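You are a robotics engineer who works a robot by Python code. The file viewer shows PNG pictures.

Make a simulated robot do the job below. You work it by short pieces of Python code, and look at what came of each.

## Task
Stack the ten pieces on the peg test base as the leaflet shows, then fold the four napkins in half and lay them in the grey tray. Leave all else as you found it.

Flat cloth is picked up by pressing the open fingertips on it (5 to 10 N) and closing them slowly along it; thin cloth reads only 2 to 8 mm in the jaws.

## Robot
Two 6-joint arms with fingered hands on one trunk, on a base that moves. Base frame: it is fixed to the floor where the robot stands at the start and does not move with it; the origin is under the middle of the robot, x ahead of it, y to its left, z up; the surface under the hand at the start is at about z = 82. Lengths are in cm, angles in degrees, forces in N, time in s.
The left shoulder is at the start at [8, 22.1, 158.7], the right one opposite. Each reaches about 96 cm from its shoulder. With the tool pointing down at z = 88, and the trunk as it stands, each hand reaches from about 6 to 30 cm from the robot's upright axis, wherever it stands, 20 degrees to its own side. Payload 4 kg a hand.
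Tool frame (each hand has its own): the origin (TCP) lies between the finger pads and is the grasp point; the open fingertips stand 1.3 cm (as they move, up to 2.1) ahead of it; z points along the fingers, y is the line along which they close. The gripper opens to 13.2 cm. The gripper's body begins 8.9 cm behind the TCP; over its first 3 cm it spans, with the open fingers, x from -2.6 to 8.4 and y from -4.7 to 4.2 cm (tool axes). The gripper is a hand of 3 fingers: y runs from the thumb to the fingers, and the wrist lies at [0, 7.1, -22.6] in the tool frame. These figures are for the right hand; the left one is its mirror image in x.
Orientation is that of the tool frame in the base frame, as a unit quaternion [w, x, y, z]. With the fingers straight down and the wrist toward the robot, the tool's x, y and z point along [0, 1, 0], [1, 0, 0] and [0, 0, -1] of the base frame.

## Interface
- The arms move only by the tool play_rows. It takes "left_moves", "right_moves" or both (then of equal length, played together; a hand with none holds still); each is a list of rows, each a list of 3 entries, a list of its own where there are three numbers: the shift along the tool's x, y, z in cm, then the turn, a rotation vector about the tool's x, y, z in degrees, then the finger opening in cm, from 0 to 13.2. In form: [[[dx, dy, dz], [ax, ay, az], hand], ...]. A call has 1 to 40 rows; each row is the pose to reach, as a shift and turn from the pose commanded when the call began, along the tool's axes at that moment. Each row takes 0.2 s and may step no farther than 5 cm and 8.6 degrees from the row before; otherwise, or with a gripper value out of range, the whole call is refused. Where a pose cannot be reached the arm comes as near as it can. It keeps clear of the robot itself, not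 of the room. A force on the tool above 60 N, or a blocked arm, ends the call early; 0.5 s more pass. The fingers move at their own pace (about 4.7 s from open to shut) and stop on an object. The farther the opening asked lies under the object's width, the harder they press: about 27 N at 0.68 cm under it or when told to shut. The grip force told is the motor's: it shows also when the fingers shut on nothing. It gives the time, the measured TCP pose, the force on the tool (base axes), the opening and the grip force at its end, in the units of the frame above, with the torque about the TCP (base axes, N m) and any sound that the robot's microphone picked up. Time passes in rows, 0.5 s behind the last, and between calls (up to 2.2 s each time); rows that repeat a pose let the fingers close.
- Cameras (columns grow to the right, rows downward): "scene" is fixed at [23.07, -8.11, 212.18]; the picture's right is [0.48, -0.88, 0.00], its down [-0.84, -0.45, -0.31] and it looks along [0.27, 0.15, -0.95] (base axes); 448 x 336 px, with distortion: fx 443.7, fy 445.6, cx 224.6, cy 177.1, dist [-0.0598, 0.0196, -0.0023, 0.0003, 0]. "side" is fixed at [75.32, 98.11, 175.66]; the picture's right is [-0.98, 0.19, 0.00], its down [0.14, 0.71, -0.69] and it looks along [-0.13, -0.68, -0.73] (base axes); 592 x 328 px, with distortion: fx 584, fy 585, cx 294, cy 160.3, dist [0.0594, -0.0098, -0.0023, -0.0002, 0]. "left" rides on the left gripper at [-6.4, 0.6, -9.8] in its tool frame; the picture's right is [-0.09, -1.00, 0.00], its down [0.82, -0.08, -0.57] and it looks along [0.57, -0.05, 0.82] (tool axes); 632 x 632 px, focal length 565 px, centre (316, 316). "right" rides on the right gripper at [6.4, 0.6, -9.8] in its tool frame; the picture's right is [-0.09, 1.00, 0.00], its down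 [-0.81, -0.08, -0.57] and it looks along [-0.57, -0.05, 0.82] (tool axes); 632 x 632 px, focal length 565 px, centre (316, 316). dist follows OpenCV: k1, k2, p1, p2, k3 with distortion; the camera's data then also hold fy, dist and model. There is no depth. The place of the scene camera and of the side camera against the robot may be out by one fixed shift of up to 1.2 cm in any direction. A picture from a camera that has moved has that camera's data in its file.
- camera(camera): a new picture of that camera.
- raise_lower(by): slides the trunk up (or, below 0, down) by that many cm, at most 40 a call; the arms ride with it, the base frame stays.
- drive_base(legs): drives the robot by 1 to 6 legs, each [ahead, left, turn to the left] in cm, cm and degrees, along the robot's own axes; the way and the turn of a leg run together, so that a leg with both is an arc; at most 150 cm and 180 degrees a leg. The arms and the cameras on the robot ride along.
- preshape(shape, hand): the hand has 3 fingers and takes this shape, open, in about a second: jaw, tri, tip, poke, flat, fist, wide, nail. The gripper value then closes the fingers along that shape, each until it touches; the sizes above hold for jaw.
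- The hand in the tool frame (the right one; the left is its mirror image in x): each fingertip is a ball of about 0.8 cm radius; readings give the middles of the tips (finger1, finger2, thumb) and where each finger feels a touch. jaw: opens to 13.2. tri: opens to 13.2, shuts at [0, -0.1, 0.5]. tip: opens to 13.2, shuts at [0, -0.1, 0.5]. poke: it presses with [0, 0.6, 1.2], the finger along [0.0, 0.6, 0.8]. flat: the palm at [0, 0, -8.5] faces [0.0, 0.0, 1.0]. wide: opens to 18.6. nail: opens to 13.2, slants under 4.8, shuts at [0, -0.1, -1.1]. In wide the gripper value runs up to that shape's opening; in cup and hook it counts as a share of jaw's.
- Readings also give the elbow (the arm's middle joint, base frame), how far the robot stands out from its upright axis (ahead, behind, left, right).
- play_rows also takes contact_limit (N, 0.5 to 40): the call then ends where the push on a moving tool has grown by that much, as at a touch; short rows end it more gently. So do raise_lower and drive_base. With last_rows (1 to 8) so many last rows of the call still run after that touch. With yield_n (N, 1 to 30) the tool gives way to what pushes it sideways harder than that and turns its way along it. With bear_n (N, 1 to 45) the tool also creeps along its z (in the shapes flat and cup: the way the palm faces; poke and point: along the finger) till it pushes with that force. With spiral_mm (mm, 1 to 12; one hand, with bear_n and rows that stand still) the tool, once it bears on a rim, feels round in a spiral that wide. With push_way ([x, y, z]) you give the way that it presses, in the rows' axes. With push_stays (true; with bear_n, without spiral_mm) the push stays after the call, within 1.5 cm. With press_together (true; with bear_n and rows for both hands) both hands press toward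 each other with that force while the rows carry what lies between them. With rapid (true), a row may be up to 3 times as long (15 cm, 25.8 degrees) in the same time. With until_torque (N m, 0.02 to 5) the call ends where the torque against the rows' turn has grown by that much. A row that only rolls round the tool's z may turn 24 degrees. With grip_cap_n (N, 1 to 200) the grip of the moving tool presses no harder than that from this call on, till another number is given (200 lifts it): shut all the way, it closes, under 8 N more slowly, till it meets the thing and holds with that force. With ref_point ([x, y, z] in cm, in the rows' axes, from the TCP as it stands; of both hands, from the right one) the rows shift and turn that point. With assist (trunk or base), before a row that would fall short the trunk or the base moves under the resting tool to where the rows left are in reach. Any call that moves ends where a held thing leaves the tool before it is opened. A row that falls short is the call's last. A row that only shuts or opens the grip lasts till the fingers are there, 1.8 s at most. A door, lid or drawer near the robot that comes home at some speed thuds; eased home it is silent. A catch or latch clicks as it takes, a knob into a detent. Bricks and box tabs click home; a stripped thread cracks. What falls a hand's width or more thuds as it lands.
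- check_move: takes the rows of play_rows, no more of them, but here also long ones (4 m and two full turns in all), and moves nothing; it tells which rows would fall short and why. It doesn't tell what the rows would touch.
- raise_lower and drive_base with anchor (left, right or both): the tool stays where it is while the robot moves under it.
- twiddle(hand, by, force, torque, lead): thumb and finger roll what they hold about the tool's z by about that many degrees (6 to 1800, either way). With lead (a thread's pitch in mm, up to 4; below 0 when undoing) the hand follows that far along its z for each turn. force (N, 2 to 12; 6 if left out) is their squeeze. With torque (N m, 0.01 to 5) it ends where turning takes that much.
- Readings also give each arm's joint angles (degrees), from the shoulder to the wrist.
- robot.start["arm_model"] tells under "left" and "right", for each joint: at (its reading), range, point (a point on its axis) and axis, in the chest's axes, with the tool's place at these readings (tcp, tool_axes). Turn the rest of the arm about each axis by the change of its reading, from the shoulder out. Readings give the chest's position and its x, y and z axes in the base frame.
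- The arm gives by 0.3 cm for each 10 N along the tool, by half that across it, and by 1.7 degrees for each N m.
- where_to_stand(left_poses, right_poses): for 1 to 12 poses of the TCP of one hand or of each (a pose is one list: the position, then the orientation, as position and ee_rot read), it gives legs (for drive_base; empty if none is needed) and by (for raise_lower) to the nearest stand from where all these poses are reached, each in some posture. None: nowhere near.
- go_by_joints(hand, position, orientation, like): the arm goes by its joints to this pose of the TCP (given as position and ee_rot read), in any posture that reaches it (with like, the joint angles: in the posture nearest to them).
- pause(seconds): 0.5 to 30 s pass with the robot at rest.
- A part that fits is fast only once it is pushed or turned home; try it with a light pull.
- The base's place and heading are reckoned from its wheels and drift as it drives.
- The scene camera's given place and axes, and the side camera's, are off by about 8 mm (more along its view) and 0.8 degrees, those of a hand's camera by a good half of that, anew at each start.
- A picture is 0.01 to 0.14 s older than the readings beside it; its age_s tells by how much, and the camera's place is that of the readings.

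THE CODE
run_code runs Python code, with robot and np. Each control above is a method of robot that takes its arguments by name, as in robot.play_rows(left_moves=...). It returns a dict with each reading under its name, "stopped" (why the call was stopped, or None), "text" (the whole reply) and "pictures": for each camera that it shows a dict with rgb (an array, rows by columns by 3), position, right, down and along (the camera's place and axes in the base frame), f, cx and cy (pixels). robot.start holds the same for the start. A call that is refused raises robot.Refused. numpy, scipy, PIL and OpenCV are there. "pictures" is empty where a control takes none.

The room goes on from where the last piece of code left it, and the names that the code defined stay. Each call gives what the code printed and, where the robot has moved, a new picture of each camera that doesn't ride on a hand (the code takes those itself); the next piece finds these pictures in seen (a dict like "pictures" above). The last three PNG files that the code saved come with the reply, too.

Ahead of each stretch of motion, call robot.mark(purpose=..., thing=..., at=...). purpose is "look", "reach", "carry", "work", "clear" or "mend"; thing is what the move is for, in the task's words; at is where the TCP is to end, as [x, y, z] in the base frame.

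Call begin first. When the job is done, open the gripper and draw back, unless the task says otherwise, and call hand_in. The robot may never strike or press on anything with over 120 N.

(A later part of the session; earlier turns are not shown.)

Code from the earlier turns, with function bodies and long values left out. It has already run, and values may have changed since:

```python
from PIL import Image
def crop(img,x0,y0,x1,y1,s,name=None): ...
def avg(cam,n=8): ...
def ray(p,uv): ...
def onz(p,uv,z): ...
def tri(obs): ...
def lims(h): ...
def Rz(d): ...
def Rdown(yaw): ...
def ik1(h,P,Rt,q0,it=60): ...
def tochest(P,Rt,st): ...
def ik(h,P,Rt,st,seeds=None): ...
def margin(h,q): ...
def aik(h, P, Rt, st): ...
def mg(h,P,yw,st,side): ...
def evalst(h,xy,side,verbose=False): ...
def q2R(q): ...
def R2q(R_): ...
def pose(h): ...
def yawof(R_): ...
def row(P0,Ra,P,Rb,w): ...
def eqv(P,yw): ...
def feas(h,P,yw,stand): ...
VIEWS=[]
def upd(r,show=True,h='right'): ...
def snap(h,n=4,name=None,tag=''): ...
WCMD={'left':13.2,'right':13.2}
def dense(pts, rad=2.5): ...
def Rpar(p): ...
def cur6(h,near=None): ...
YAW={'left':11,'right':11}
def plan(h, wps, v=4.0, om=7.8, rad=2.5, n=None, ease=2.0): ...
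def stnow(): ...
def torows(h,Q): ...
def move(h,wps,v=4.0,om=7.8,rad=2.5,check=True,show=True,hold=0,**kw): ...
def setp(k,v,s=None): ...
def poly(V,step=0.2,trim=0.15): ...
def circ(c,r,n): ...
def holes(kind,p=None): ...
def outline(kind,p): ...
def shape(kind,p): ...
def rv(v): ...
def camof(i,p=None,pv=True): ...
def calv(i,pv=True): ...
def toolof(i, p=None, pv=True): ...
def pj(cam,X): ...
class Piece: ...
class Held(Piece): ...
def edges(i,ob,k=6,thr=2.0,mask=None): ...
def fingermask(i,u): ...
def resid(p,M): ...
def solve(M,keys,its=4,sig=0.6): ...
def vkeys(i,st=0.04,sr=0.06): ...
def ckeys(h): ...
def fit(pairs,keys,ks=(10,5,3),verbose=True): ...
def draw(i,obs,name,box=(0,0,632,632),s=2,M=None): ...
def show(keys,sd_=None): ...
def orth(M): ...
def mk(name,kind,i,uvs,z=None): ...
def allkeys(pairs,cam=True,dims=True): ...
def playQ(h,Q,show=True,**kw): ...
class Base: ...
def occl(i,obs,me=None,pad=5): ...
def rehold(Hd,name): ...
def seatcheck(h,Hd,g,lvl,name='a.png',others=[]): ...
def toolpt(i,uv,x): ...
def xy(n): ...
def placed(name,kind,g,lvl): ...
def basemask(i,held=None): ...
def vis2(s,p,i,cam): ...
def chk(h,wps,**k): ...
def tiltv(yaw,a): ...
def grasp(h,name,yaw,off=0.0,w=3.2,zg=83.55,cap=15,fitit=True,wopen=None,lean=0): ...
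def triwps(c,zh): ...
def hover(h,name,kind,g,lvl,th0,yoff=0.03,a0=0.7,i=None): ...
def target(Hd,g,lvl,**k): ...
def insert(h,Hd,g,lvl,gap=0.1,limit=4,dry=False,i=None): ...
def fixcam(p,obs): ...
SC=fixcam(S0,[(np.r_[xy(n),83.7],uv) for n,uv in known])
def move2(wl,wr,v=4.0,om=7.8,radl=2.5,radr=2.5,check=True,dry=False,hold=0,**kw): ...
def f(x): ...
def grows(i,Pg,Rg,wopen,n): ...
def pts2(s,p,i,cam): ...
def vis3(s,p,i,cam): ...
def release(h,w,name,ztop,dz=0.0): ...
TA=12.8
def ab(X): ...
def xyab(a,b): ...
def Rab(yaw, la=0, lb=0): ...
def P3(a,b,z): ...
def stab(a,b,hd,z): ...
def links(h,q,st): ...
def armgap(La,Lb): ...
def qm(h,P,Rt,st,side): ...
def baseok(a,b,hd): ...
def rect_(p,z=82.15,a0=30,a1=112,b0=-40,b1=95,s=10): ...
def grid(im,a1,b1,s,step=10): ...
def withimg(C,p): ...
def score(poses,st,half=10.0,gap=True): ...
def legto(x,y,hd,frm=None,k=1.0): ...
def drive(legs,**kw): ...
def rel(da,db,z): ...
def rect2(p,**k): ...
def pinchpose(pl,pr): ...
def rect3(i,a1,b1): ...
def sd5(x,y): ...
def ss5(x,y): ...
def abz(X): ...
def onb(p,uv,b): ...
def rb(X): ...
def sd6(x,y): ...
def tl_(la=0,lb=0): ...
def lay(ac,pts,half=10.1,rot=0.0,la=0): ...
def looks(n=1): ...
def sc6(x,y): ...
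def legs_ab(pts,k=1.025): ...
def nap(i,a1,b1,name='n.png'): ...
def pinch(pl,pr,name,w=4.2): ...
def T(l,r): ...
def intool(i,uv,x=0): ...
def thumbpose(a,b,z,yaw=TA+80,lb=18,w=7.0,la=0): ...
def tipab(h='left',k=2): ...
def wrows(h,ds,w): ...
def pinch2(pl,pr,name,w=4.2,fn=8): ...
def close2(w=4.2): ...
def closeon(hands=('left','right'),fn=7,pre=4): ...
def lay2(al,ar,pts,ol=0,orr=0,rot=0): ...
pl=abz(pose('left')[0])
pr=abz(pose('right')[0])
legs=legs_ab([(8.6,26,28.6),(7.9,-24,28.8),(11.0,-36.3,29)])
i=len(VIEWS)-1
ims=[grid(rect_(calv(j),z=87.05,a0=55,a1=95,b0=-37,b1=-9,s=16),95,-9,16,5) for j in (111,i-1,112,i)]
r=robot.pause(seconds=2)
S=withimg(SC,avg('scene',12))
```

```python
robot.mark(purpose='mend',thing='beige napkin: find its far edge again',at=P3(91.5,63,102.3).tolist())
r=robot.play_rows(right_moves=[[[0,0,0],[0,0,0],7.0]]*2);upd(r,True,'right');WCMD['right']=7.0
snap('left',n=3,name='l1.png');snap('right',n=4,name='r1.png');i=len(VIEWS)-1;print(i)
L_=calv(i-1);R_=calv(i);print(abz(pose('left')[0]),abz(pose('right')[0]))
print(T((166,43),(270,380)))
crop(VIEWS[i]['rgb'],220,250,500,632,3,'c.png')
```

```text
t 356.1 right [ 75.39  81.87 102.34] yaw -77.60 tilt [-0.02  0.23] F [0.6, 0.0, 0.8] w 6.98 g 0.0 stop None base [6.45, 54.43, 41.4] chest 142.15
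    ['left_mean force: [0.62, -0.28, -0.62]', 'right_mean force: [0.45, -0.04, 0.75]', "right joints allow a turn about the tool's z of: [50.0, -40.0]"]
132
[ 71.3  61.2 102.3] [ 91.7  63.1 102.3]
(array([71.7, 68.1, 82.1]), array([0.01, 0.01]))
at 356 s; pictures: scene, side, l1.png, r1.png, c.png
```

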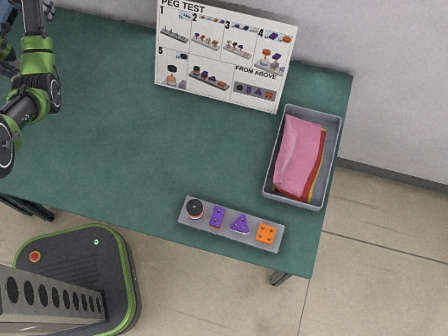

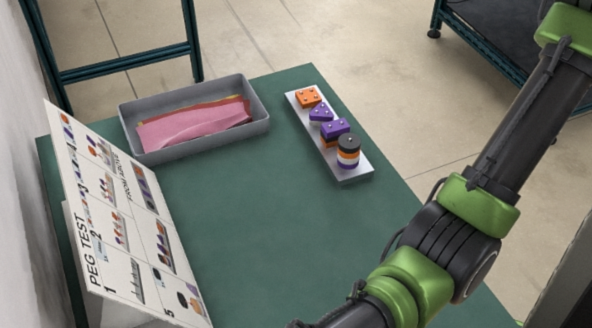

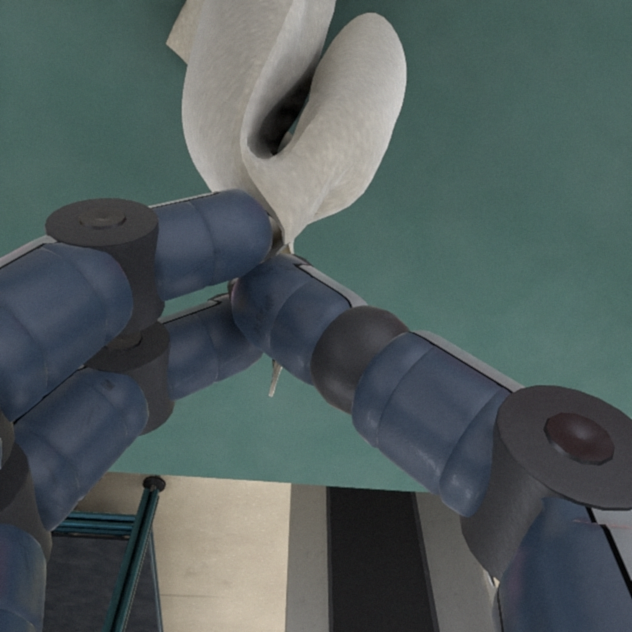

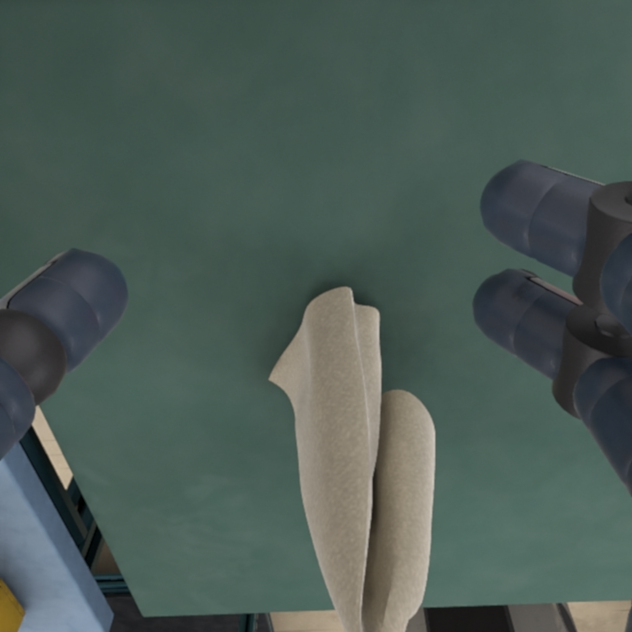

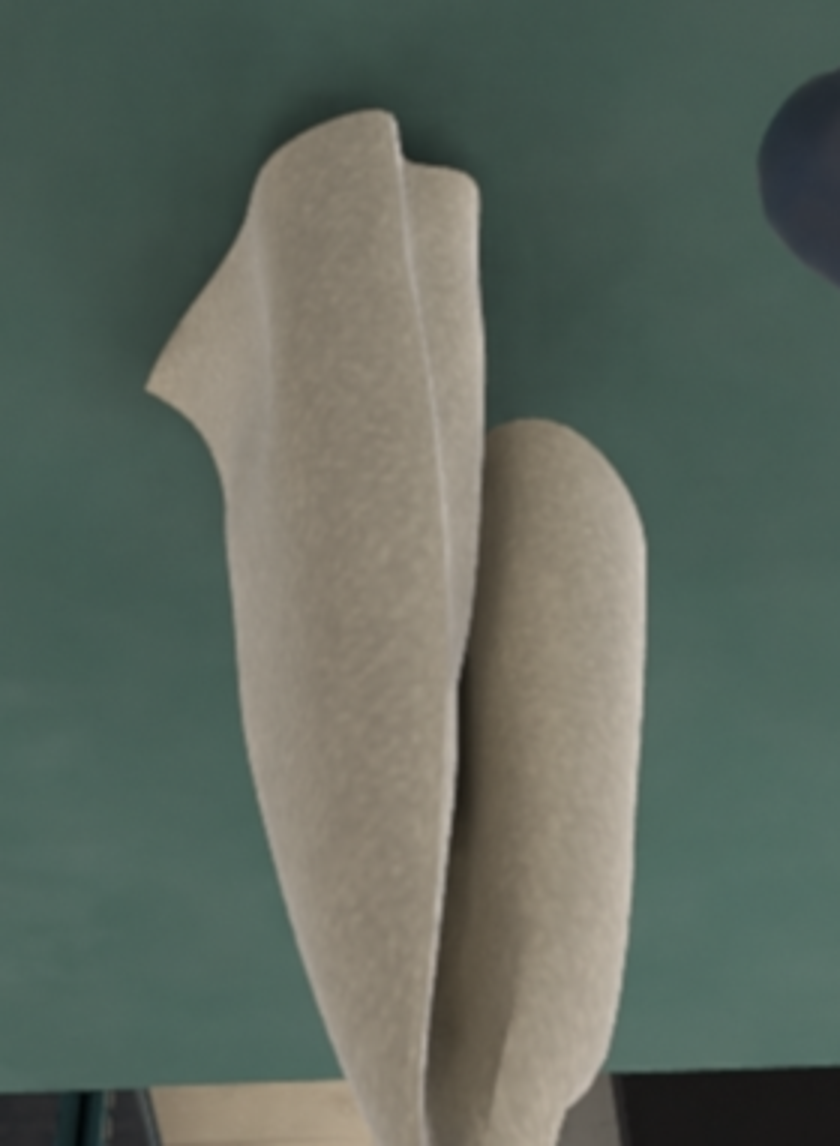

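```python
Pp=pose('left')[0]+pose('left')[1]@np.array([0,1.1,0.3])
def onsph(p,uv,Rr):
    d=ray(p,uv)[0];o=p['position']-Pp;b=o@d;disc=b*b-(o@o-Rr*Rr)
    if disc<0: return None
    return [abz(p['position']+d*t) for t in (-b-np.sqrt(disc),-b+np.sqrt(disc))]
print(abz(Pp),np.linalg.norm(P3(71.7,68.1,82.1)-Pp))
for uv in [(270,379),(286,350),(302,325),(308,303),(325,291),(350,287),(355,304),(379,309),(400,390),(434,425)]:
    print(uv,'table',abz(onz(R_,uv,82.2)),'sph21.5',onsph(R_,uv,21.5),'sph22.3',onsph(R_,uv,22.3))
print('lobe',T((372,13),(400,390)),T((406,65),(434,428)))
```

```text
[ 71.3  62.3 102. ] 20.722094442054093
(270, 379) table [71.8 68.  82.2] sph21.5 [array([ 92.4,  63.3, 105.8]), array([71. , 68.2, 81.3])] sph22.3 [array([ 93.1,  63.2, 106.6]), array([70.4, 68.3, 80.5])]
(286, 350) table [74.2 66.6 82.2] sph21.5 [array([ 92.5,  63.1, 105.4]), array([73.3, 66.8, 81.1])] sph22.3 [array([ 93.2,  63. , 106.2]), array([72.7, 66.9, 80.2])]
(302, 325) table [76.2 65.3 82.2] sph21.5 [array([ 92.6,  62.9, 104.9]), array([75.4, 65.4, 81.1])] sph22.3 [array([ 93.3,  62.8, 105.8]), array([74.7, 65.5, 80.2])]
(308, 303) table [77.8 64.7 82.2] sph21.5 [array([ 92.7,  62.8, 104.4]), array([77.4, 64.8, 81.5])] sph22.3 [array([ 93.4,  62.7, 105.4]), array([76.7, 64.9, 80.5])]
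(325, 291) table [78.6 63.6 82.2] sph21.5 [array([ 92.7,  62.6, 104.2]), array([78.3, 63.6, 81.7])] sph22.3 [array([ 93.4,  62.5, 105.2]), array([77.6, 63.7, 80.6])]
(350, 287) table [78.8 62.1 82.2] sph21.5 [array([ 92.7,  62.2, 104.1]), array([78.5, 62.1, 81.7])] sph22.3 [array([ 93.4,  62.2, 105.2]), array([77.8, 62.1, 80.6])]
(355, 304) table [77.5 61.8 82.2] sph21.5 [array([ 92.7,  62.1, 104.5]), array([76.8, 61.8, 81.2])] sph22.3 [array([ 93.3,  62.1, 105.5]), array([76.2, 61.8, 80.2])]
(379, 309) table [77.  60.3 82.2] sph21.5 [array([ 92.7,  61.8, 104.7]), array([76.2, 60.3, 81.1])] sph22.3 [array([ 93.3,  61.8, 105.6]), array([75.6, 60.2, 80.2])]
(400, 390) table [70.  59.1 82.2] sph21.5 [array([ 92.4,  61.6, 106.2]), array([68.7, 59. , 80.9])] sph22.3 [array([ 93.1,  61.7, 106.9]), array([68.1, 58.9, 80.2])]
(434, 425) table [66.2 56.6 82.2] sph21.5 [array([ 92.3,  61.3, 106.7]), array([66. , 56.6, 81.9])] sph22.3 [array([ 93. ,  61.4, 107.3]), array([65.3, 56.5, 81.3])]
lobe (array([74.2, 59.3, 86.8]), array([0.24, 0.24])) (array([72.9, 57.8, 88.7]), array([0.03, 0.03]))
at 356 s; pictures: none, as the robot has not moved
```

```python
robot.mark(purpose='mend',thing='beige napkin: lay it down to pinch its far end again',at=P3(56.5,61.2,85).tolist())
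def arcp(th,Rr): return P3(78.3-Rr*np.sin(np.radians(th)),61.2,82.4+Rr*np.cos(np.radians(th)))
wl=[(arcp(th,Rr),TA+90,0) for th,Rr in [(30,21.6),(42,21.9),(54,22.1),(65,22.2)]]
print([abz(w[0]) for w in wl])
print(robot.check_move(left_moves=torows('left',plan('left',wl+[(arcp(85,22.2),TA+90,0)],2,7.8,2)),right_moves=None)['text'] if False else '')
wr=[(P3(86,62.6,99),TA-90,7)]
print(move2(wl+[(arcp(86,22.2),TA+90,0)],[(P3(76,62,92),TA-90,5),(P3(76,62,83.3),TA-90,5)],v=2,dry=True))
print(move2(wl,wr,v=1.3,dry=True))
```

```text
[array([ 67.5,  61.2, 101.1]), array([63.6, 61.2, 98.7]), array([60.4, 61.2, 95.4]), array([58.2, 61.2, 91.8])]

(16, 'every row is in reach\nleft fingertips at the last pose, as now bent (base frame): [[42.1, 74.0, 83.5], [39.7, 73.5, 83.5], [41.1, 72.8, 83.9]]\nright fingertips at the last pose, as now bent (base frame): [[62.5, 73.4, 82.8], [60.2, 72.9, 82.8], [59.4, 81.7, 82.9]]')
(16, 'every row is in reach\nleft fingertips at the last pose, as now bent (base frame): [[44.0, 74.5, 91.3], [41.7, 73.9, 91.3], [43.1, 73.2, 91.7]]\nright fingertips at the last pose, as now bent (base frame): [[72.1, 76.3, 98.5], [69.8, 75.7, 98.5], [69.0, 84.5, 98.6]]')
at 356 s; pictures: scene, side
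```

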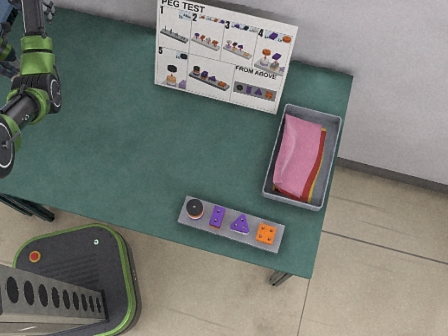

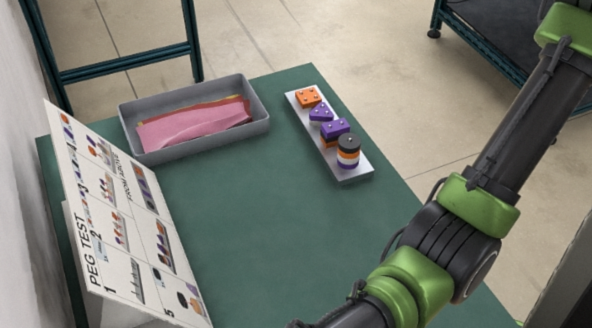

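```python
wr=[(P3(85,62.6,96),TA-90,7)]
r=move2(wl,wr,v=1.3)
snap('left',n=2,name='l1.png');snap('right',n=3,name='r1.png');i=len(VIEWS)-1;print(i,r['left_fingertips'])
Image.fromarray(grid(rect_(calv(i),z=82.2,a0=52,a1=86,b0=46,b1=80,s=24),86,80,24,5)).save('n.png')
```

```text
t 359.9 left [43.19 72.57 91.72] yaw 102.52 tilt [ 0.01 -0.11] F [1.2, 0.0, -0.6] w 0.36 g 17.9 stop None base [6.45, 54.43, 41.4] chest 142.15
    ["left joints allow a turn about the tool's z of: [20.0, -60.0]", "right joints allow a turn about the tool's z of: [50.0, -40.0]"]
t 359.9 right [68.99 79.99 96.01] yaw -77.14 tilt [-0.14  0.21] F [0.5, -0.1, 0.7] w 6.98 g 0.2 stop None base [6.45, 54.43, 41.4] chest 142.15
    ["left joints allow a turn about the tool's z of: [20.0, -60.0]", "right joints allow a turn about the tool's z of: [50.0, -40.0]"]
134 [[-1.2, 1.65, 0.43], [1.21, 1.6, 0.42], [0.03, 0.61, -0.06]]
at 360 s; pictures: scene, side, l1.png, r1.png, n.png
```

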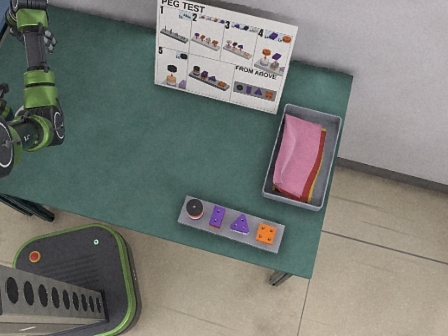

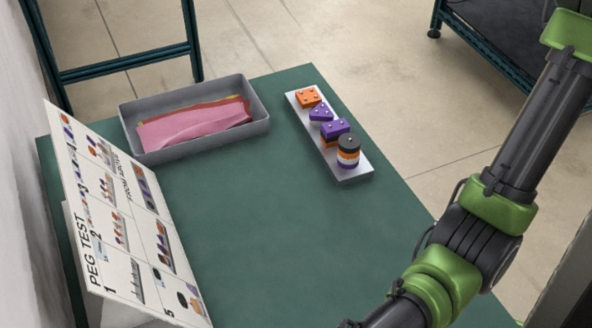

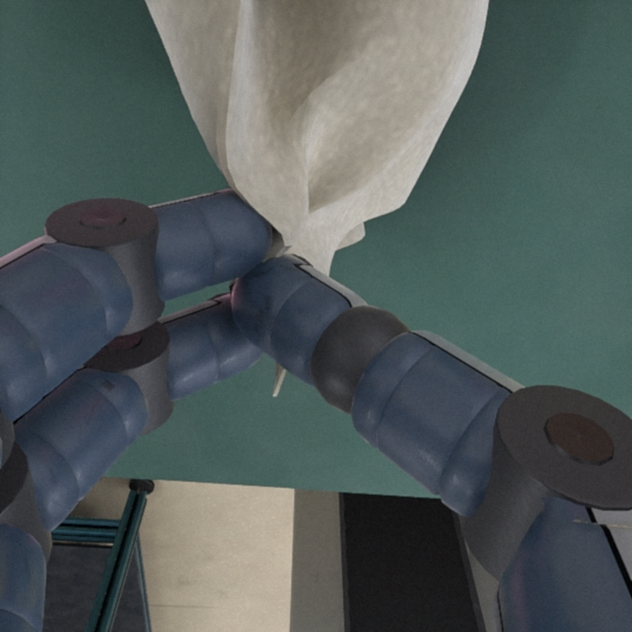

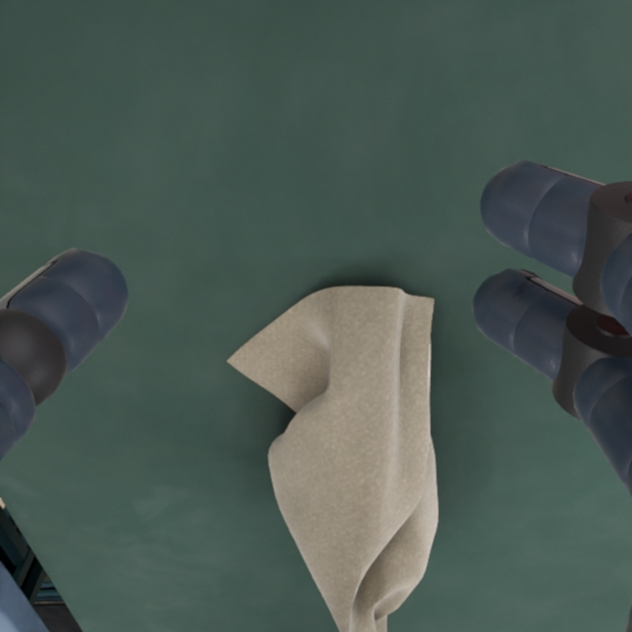

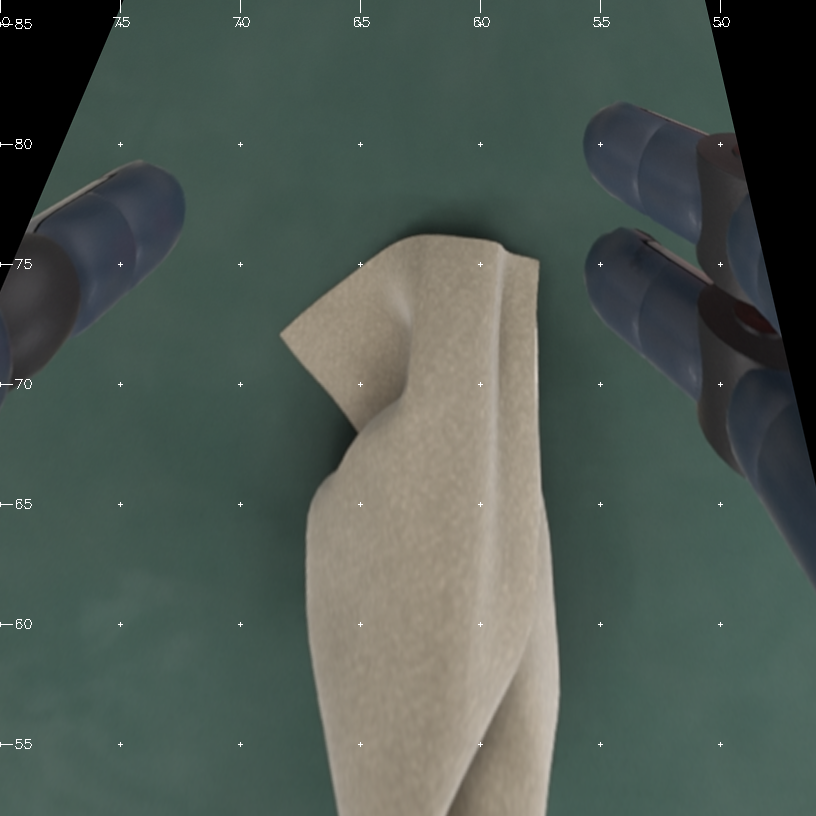

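```python
r=move('right',[(P3(83.5,59.5,86.5),TA-90,7)],v=2)
snap('right',n=4,name='r1.png');i=len(VIEWS)-1;print(i)
crop(VIEWS[i]['rgb'],60,300,480,632,3,'c.png')
```

```text
t 362.0 right [68.23 76.39 86.47] yaw -77.14 tilt [-0.08 -0.35] F [0.4, 0.2, 0.7] w 6.98 g 0.1 stop None base [6.45, 54.43, 41.4] chest 142.15
    ["right joints allow a turn about the tool's z of: [50.0, -60.0]"]
135
at 362 s; pictures: scene, side, r1.png, c.png
```

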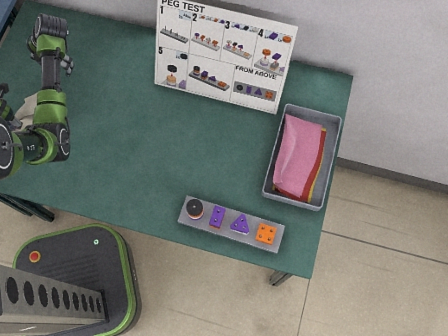

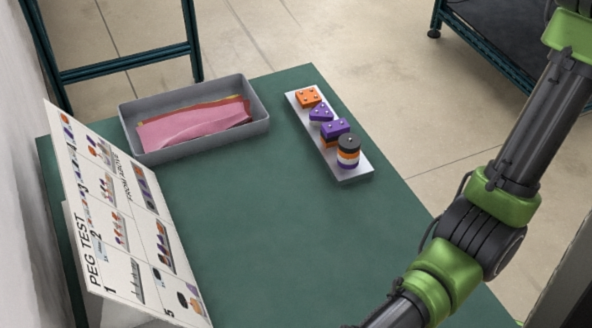

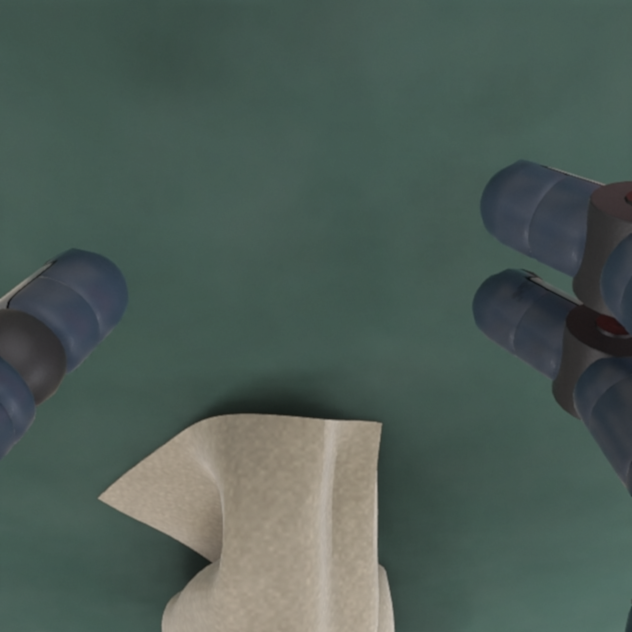

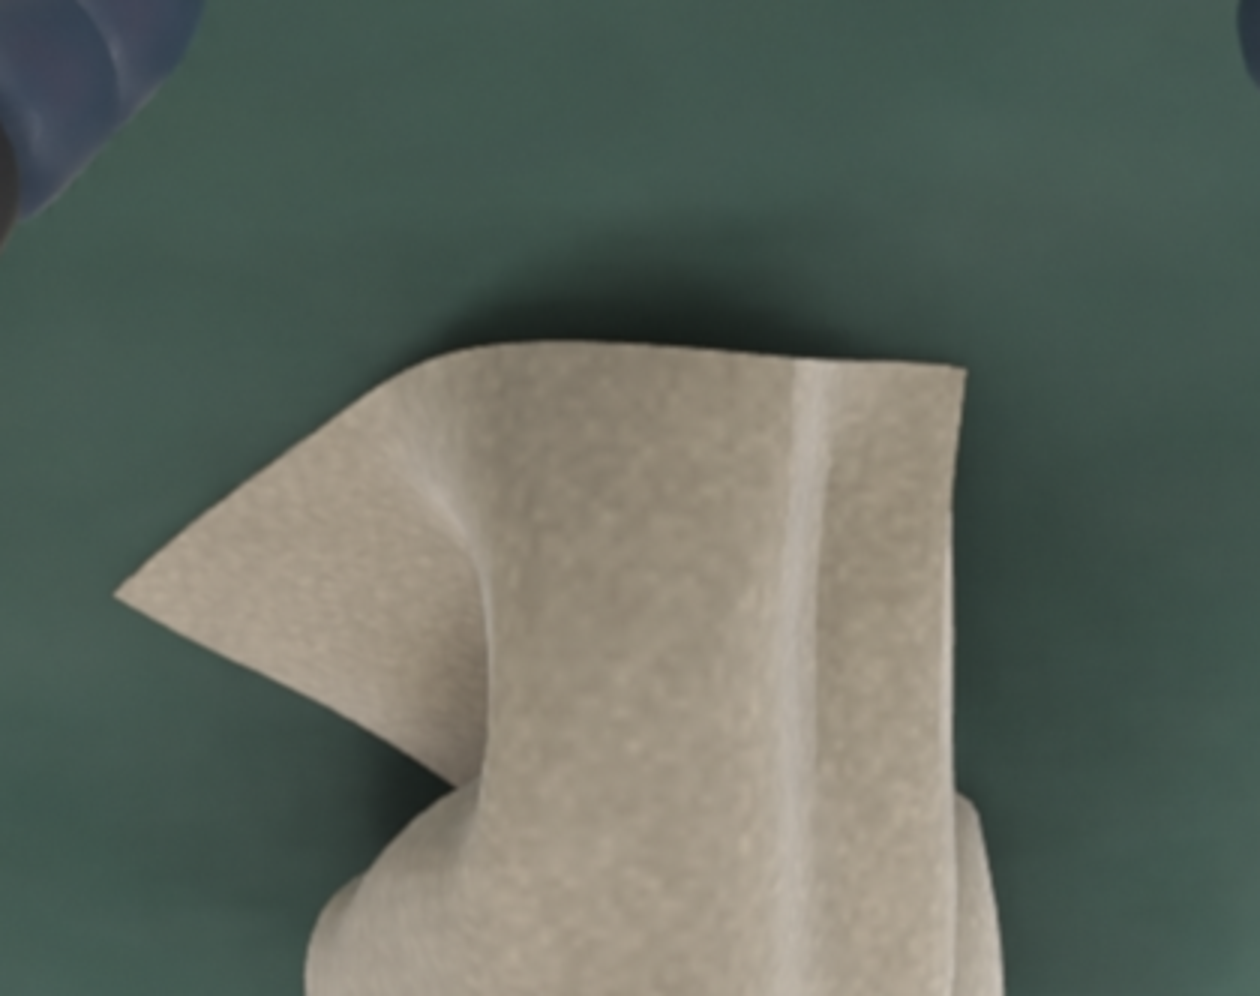

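```python
A_=calv(134);B_=calv(135)
def T2(u,v): X,e=tri([(A_,u),(B_,v)]);return abz(X),np.round(e,2)
print('corner',T2((227,361),(98,498)));print('fold tip',T2((434,298),(382,423)));print('crest',T2((400,288),(326,420)),T2((407,294),(337,421)));print('lobe',T2((431,437),(380,565)))
# whole edge: match by epipolar geometry
def edge(i,box):
    im=VIEWS[i]['rgb'].astype(float);m=(im[...,0]-im[...,1]>0)&(im[...,0]>70);x0,x1,y0,y1=box;out=[]
    for x in range(x0,x1):
        ys=np.nonzero(m[y0:y1,x])[0]
        if len(ys): out.append((x,y0+ys[0]))
    return np.array(out,float)
EA=edge(134,(228,434,270,400));EB=edge(135,(100,382,400,520))
pts=[]
for u in EA[::12]:
    best=min(((tri([(A_,u),(B_,v)])[1][0],k) for k,v in enumerate(EB)))
    X=tri([(A_,u),(B_,EB[best[1]])])[0];pts.append(X);print(u,EB[best[1]],abz(X),round(best[0],3))
crop(VIEWS[134]['rgb'],200,260,470,632,3,'c.png')
```

```text
corner (array([72. , 68.4, 82.1]), array([0., 0.]))
fold tip (array([75.1, 57.5, 82.2]), array([0.01, 0.01]))
crest (array([76.6, 59.3, 83.3]), array([0., 0.])) (array([75.9, 59. , 82.7]), array([0.05, 0.05]))
lobe (array([63.9, 57.4, 80.8]), array([0.3, 0.3]))
[228. 359.] [100. 495.] [72.  68.3 82. ] 0.002
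[240. 348.] [115. 481.] [72.6 67.6 81.9] 0.003
[252. 337.] [127. 471.] [73.5 66.8 82.2] 0.0
[264. 328.] [142. 460.] [74.  66.1 82.2] 0.004
[276. 319.] [159. 448.] [74.4 65.4 82. ] 0.007
[288. 309.] [170. 440.] [75.3 64.7 82.5] 0.0
[300. 300.] [187. 427.] [75.7 64.1 82.3] 0.003
[312. 293.] [202. 420.] [76.1 63.4 82.5] 0.002
[324. 289.] [219. 415.] [76.3 62.8 82.5] 0.005
[336. 286.] [233. 414.] [76.7 62.3 82.9] 0.006
[348. 286.] [251. 414.] [76.6 61.7 82.9] 0.001
[360. 286.] [269. 414.] [76.6 61.1 82.9] 0.003
[372. 286.] [286. 415.] [76.6 60.6 83. ] 0.003
[384. 286.] [302. 417.] [76.7 60.1 83.3] 0.003
[396. 287.] [320. 418.] [76.6 59.5 83.2] 0.004
[408. 294.] [342. 420.] [75.7 58.8 82.5] 0.004
[420. 296.] [361. 420.] [75.3 58.2 82.1] 0.001
[432. 298.] [378. 422.] [75.1 57.6 82.1] 0.009
at 362 s; pictures: c.png
```

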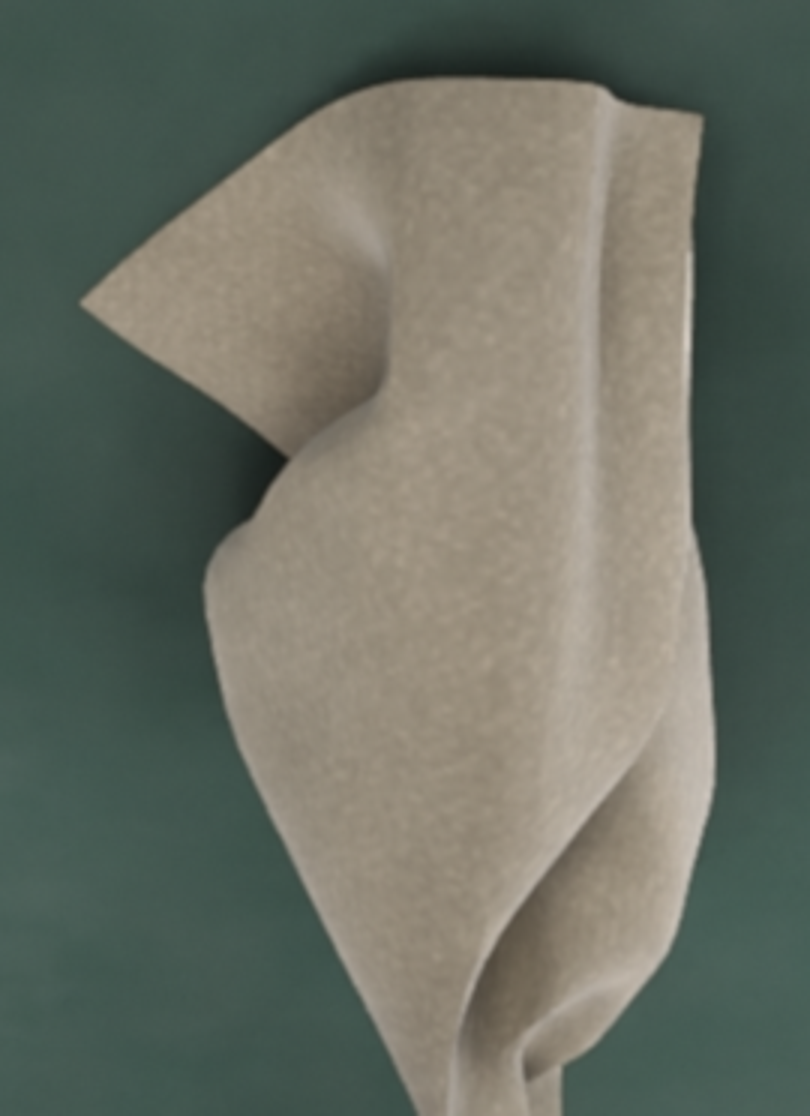

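```python
robot.mark(purpose='mend',thing='beige napkin: take its free corner to spread it again',at=P3(72.1,64.7,83.4).tolist())
wr=[(P3(80,62,87.8),TA-90,5),(P3(72.1,64.7,87.8),TA-90,3.5),(P3(72.1,64.7,83.9),TA-90,3.5)]
print(robot.check_move(right_moves=torows('right',plan('right',wr,2,7.8,2)))['text'])
# reach of the later spreading path (both hands)
L1=np.array([58,68.]);R1=L1+[18.2,9.0];dv=np.array([8.4,-17.])
wl=[(P3(60,60,100),TA+90,0),(P3(*(L1+dv),105),TA+90,0),(P3(*(L1+dv*0.45),93),TA+90,0),(P3(*L1,85),TA+90,0)]
wr2=wr+[(P3(77,65,100),TA-90,0),(P3(*(R1+dv),105),TA-95,0),(P3(*(R1+dv*0.45),93),TA-95,0),(P3(*R1,85),TA-95,0)]
for k in (1,2,3,4):
    print(k,move2(wl[:k],[(P3(77,65,100),TA-90,0)]+wr2[4:3+k],v=4,dry=True)[1].split('\nleft fingertips')[0])
```

```text
every row is in reach
right fingertips at the last pose, as now bent (base frame): [[58.2, 75.2, 83.4], [55.8, 74.7, 83.3], [55.1, 83.4, 83.5]]
1 every row is in reach
2 left hand would fall short: row 5, 6, 7, 8, 9 (row 5: the arm would meet the other arm; short by 1.6 cm and 0.0 degrees; the last pose is in reach with the trunk moved by -5.0 cm; with assist the robot looks for a place from which the rows are in reach)
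right hand would fall short: row 5 (row 5: the arm would meet the other arm; short by 0.9 cm and 0.0 degrees; another posture of the arm reaches the last pose; with assist the robot looks for a place from which the rows are in reach)
3 left hand would fall short: row 5, 6, 7, 8 (row 5: the arm would meet the other arm; short by 2.2 cm and 0.0 degrees; another posture of the arm reaches the last pose; with assist the robot looks for a place from which the rows are in reach)
right hand would fall short: row 5, 8, 9 (row 5: the arm would meet the other arm; short by 1.7 cm and 0.0 degrees; another posture of the arm reaches the last pose; with assist the robot looks for a place from which the rows are in reach)
4 left hand would fall short: row 5 (row 5: the arm would meet the other arm; short by 1.1 cm and 0.0 degrees; another posture of the arm reaches the last pose; with assist the robot looks for a place from which the rows are in reach)
right hand would fall short: row 5 (row 5: the arm would meet the other arm; short by 1.1 cm and 0.0 degrees; the last pose is in reach with the trunk moved by -15.0 cm; with assist the robot looks for a place from which the rows are in reach)
at 362 s; pictures: scene, side
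```

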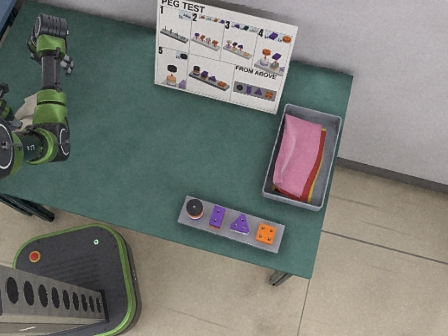

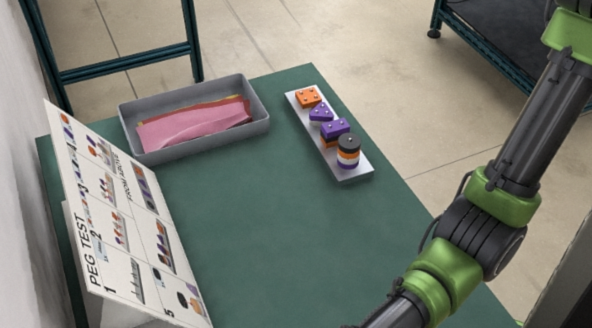

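```python
for al,bs in [(62,51),(64,51),(66,52)]:
    wl=[(P3(al-2,58,100),TA+85,0),(P3(al,bs,105),TA+78,0),(P3(al,bs+10,93.5),TA+75,0),(P3(al,bs+19,85),TA+70,0)]
    wr2=[(P3(al+17,60,100),TA-90,0),(P3(al+20.2,bs,105),TA-95,0),(P3(al+20.2,bs+10,93.5),TA-100,0),(P3(al+20.2,bs+19,85),TA-100,0)]
    print(al,bs,move2(wl,wr2,v=2.5,dry=True)[1].split('\nleft fingertips')[0])
```

```text
62 51 every row is in reach
64 51 every row is in reach
66 52 every row is in reach
at 362 s; pictures: scene, side
```

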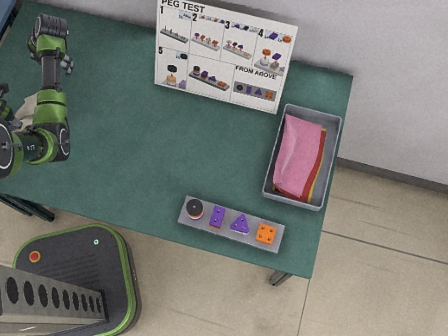

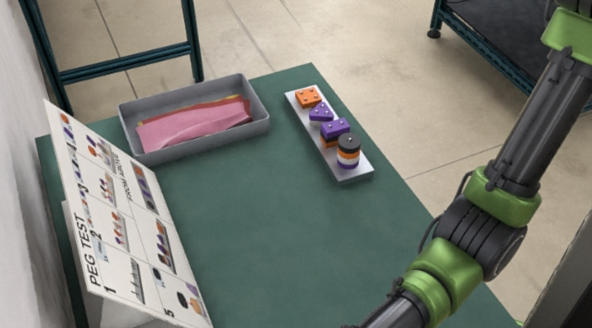

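```python
r=move('right',wr,v=2,rad=2)
snap('right',n=2,name='r1.png');i=len(VIEWS)-1;print(i,r['right_fingertips'])
Image.fromarray(grid(rect_(calv(i),z=82.2,a0=62,a1=80,b0=55,b1=73,s=40),80,73,40,5)).save('n.png')
print([tipab('right',k) for k in range(3)])
```

```text
t 364.7 right [56.01 79.1  83.9 ] yaw -77.48 tilt [0.22 0.14] F [0.5, 0.4, 0.7] w 3.56 g 0.1 stop None base [6.45, 54.43, 41.4] chest 142.15
    ["right joints allow a turn about the tool's z of: [10.0, -60.0]"]
136 [[1.09, 2.51, 0.47], [-1.23, 2.57, 0.47], [-0.01, -2.58, 0.44]]
[array([73.22, 62.21, 83.43]), array([70.9 , 62.16, 83.42]), array([72.15, 67.31, 83.46])]
at 365 s; pictures: scene, side, r1.png, n.png
```

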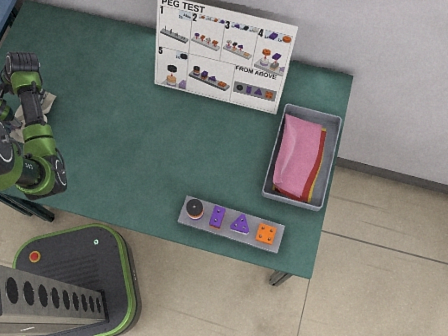

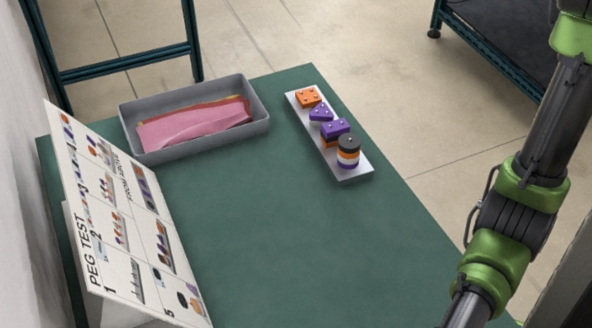

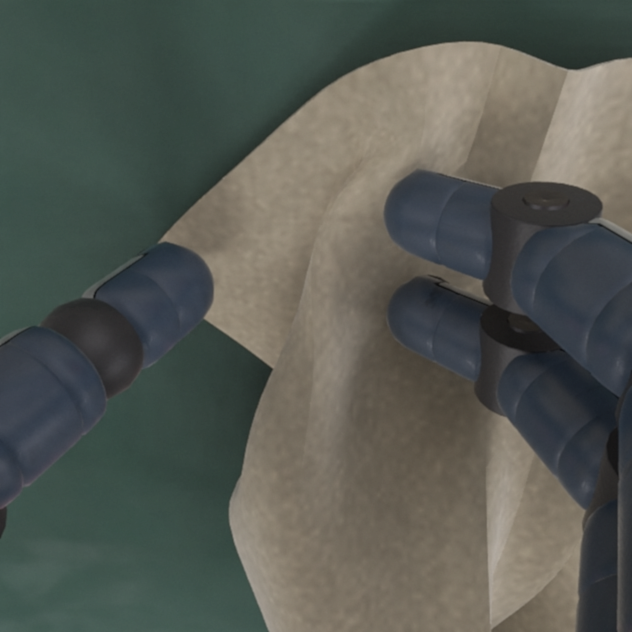

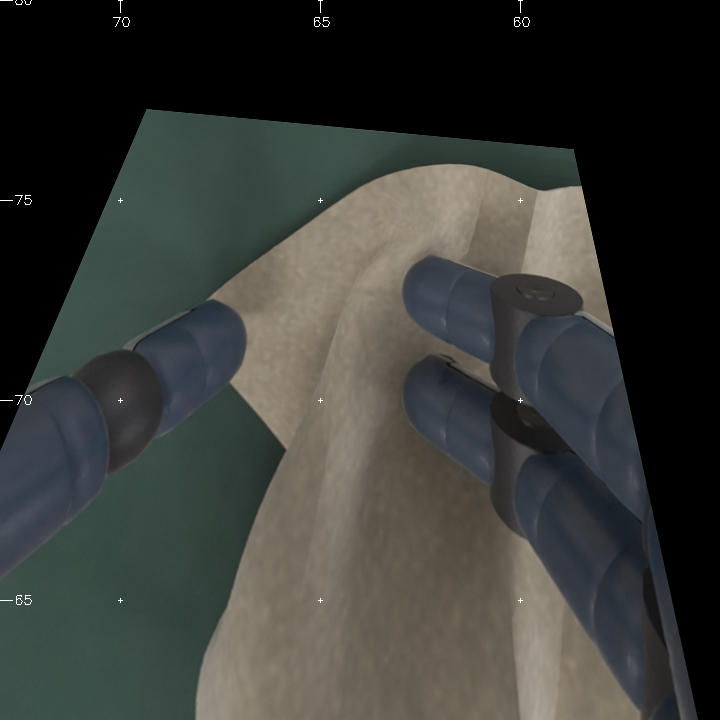

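```python
rows=[[[0,0,0],[0,0,0],3.5]]*5+[[[0,0,0],[0,0,0],0]]*5
r=robot.play_rows(right_moves=rows,bear_n=6.5,grip_cap_n=22);upd(r,True,'left');upd(r,True,'right');WCMD['right']=0
print(r['left_fingertips'],r['right_fingertips'])
snap('left',n=2,name='l1.png');snap('right',n=2,name='r1.png');print(len(VIEWS)-1)
```

```text
t 368.6 left [43.16 72.6  91.74] yaw 102.52 tilt [ 0.01 -0.11] F [1.3, 0.6, -1.5] w 0.36 g 17.4 stop None base [6.45, 54.43, 41.4] chest 142.15
    ['left_mean force: [1.06, 0.2, -1.34]', 'right_mean force: [0.62, -1.65, 5.77]', "right joints allow a turn about the tool's z of: [10.0, -60.0]"]
t 368.6 right [56.08 79.1  83.51] yaw -77.48 tilt [ 0.47 -0.06] F [0.6, -2.7, 6.2] w 0.11 g 21.5 stop None base [6.45, 54.43, 41.4] chest 142.15
    ['left_mean force: [1.06, 0.2, -1.34]', 'right_mean force: [0.62, -1.65, 5.77]', "right joints allow a turn about the tool's z of: [10.0, -60.0]"]
[[-1.2, 1.65, 0.43], [1.21, 1.6, 0.42], [0.03, 0.61, -0.06]] [[1.16, 1.01, 0.48], [-1.13, 1.18, 0.25], [0.02, -0.11, 0.11]]
138
at 369 s; pictures: scene, side, l1.png, r1.png
```

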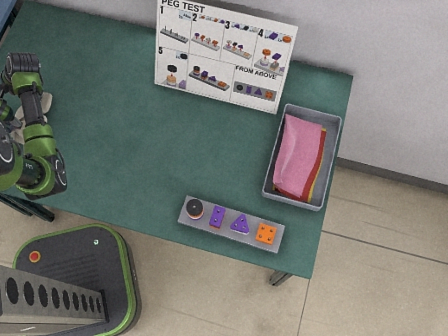

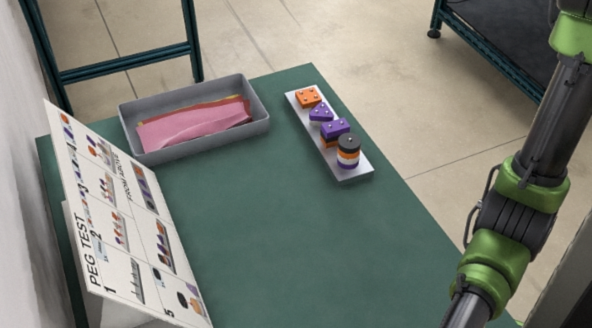

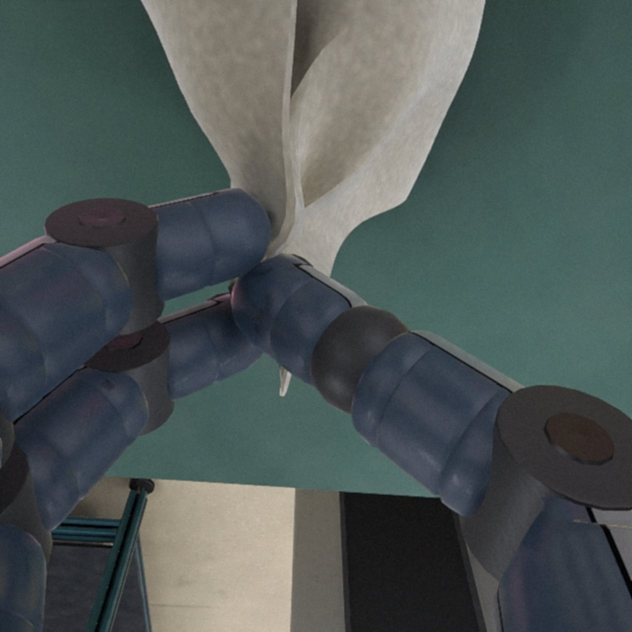

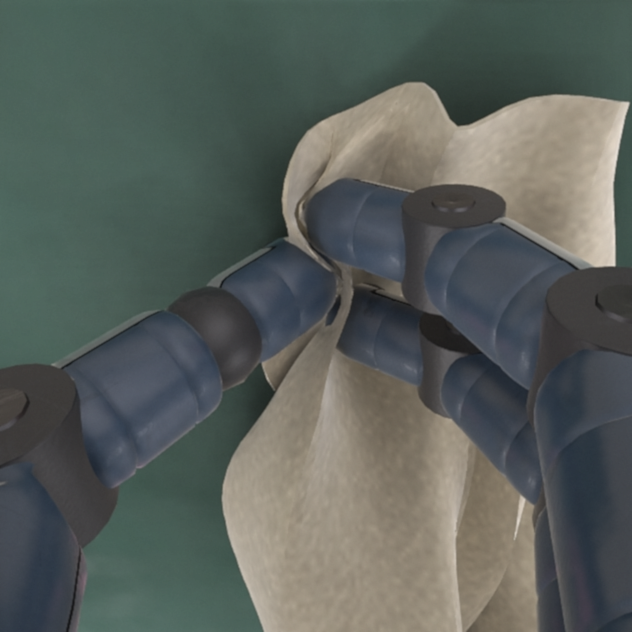

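```python
wl=[(P3(60.5,59.8,97),TA+86,0),(P3(64.5,52,105),TA+80,0)]
wr=[(P3(74.8,62.5,92),TA-90,0),(P3(80.4,52,105),TA-90,0)]
n,t=move2(wl,wr,v=1.5,dry=True);print(n,t)
QL=plan('left',wl,1.5,7.8,2.5,n=n);QR=plan('right',wr,1.5,7.8,2.5,n=n)
def eff(Q,y): return np.array([q[:3]+Rpar(q)@np.array([0,y,0.3]) for q in Q])
print(np.round(np.linalg.norm(eff(QL,1.1)-eff(QR,0.5),axis=1),1), np.linalg.norm(pose('left')[0]+pose('left')[1]@[0,1.1,0.3]-pose('right')[0]-pose('right')[1]@[0,0.5,0.3]))
```

```text
20 every row is in reach
left fingertips at the last pose, as now bent (base frame): [[52.5, 66.7, 104.6], [50.1, 66.6, 104.6], [51.4, 65.7, 105.0]]
right fingertips at the last pose, as now bent (base frame): [[68.4, 67.8, 104.2], [66.1, 67.1, 104.4], [66.9, 68.6, 104.5]]
[16.3 16.1 15.9 15.7 15.6 15.4 15.3 15.2 15.1 15.1 15.  14.9 14.9 14.9 14.9 15.  15.2 15.5 15.7 15.8] 16.374655000881948
at 369 s; pictures: scene, side
```

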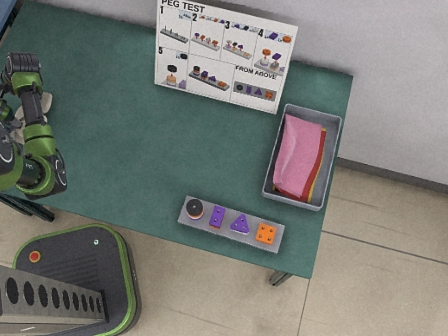

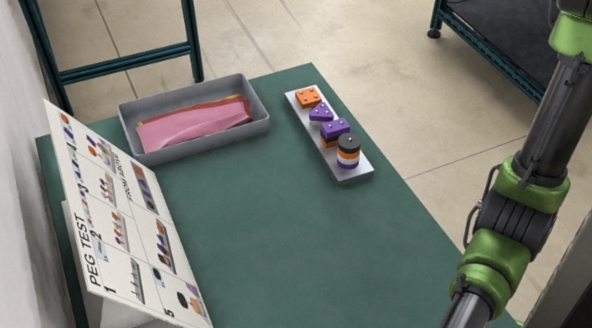

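```python
robot.mark(purpose='mend',thing='beige napkin: hang it out to lay it flat again',at=P3(80.4,52,105).tolist())
r=move2(wl,wr,v=1.5)
print(r['left_fingertips'],r['right_fingertips'])
snap('left',n=1,name='l1.png');snap('right',n=1,name='r1.png');print(len(VIEWS)-1)
S=withimg(SC,avg('scene',4));D=avg('side',2);Image.fromarray(np.hstack([np.array(crop(S['rgb'],0,20,140,160,6)),np.array(crop(D['rgb'],200,188,400,328,6))[:, :1100]])).save('s.png')
```

```text
t 373.5 left [ 51.44  65.   105.02] yaw 93.21 tilt [ 0.12 -0.11] F [0.9, 0.2, -0.6] w 0.36 g 18.1 stop None base [6.45, 54.43, 41.4] chest 142.15
    ["left joints allow a turn about the tool's z of: [0.0, -60.0]", "right joints allow a turn about the tool's z of: [30.0, 0.0]"]
t 373.5 right [ 66.97  68.44 104.75] yaw -77.14 tilt [-0.35  0.08] F [0.1, 0.6, -0.4] w 0.07 g 21.8 stop None base [6.45, 54.43, 41.4] chest 142.15
    ["left joints allow a turn about the tool's z of: [0.0, -60.0]", "right joints allow a turn about the tool's z of: [30.0, 0.0]"]
[[-1.2, 1.65, 0.43], [1.21, 1.6, 0.42], [0.03, 0.61, -0.06]] [[1.14, 0.92, 0.54], [-1.13, 1.18, 0.25], [0.02, -0.11, 0.11]]
140
at 374 s; pictures: scene, side, l1.png, r1.png, s.png
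```

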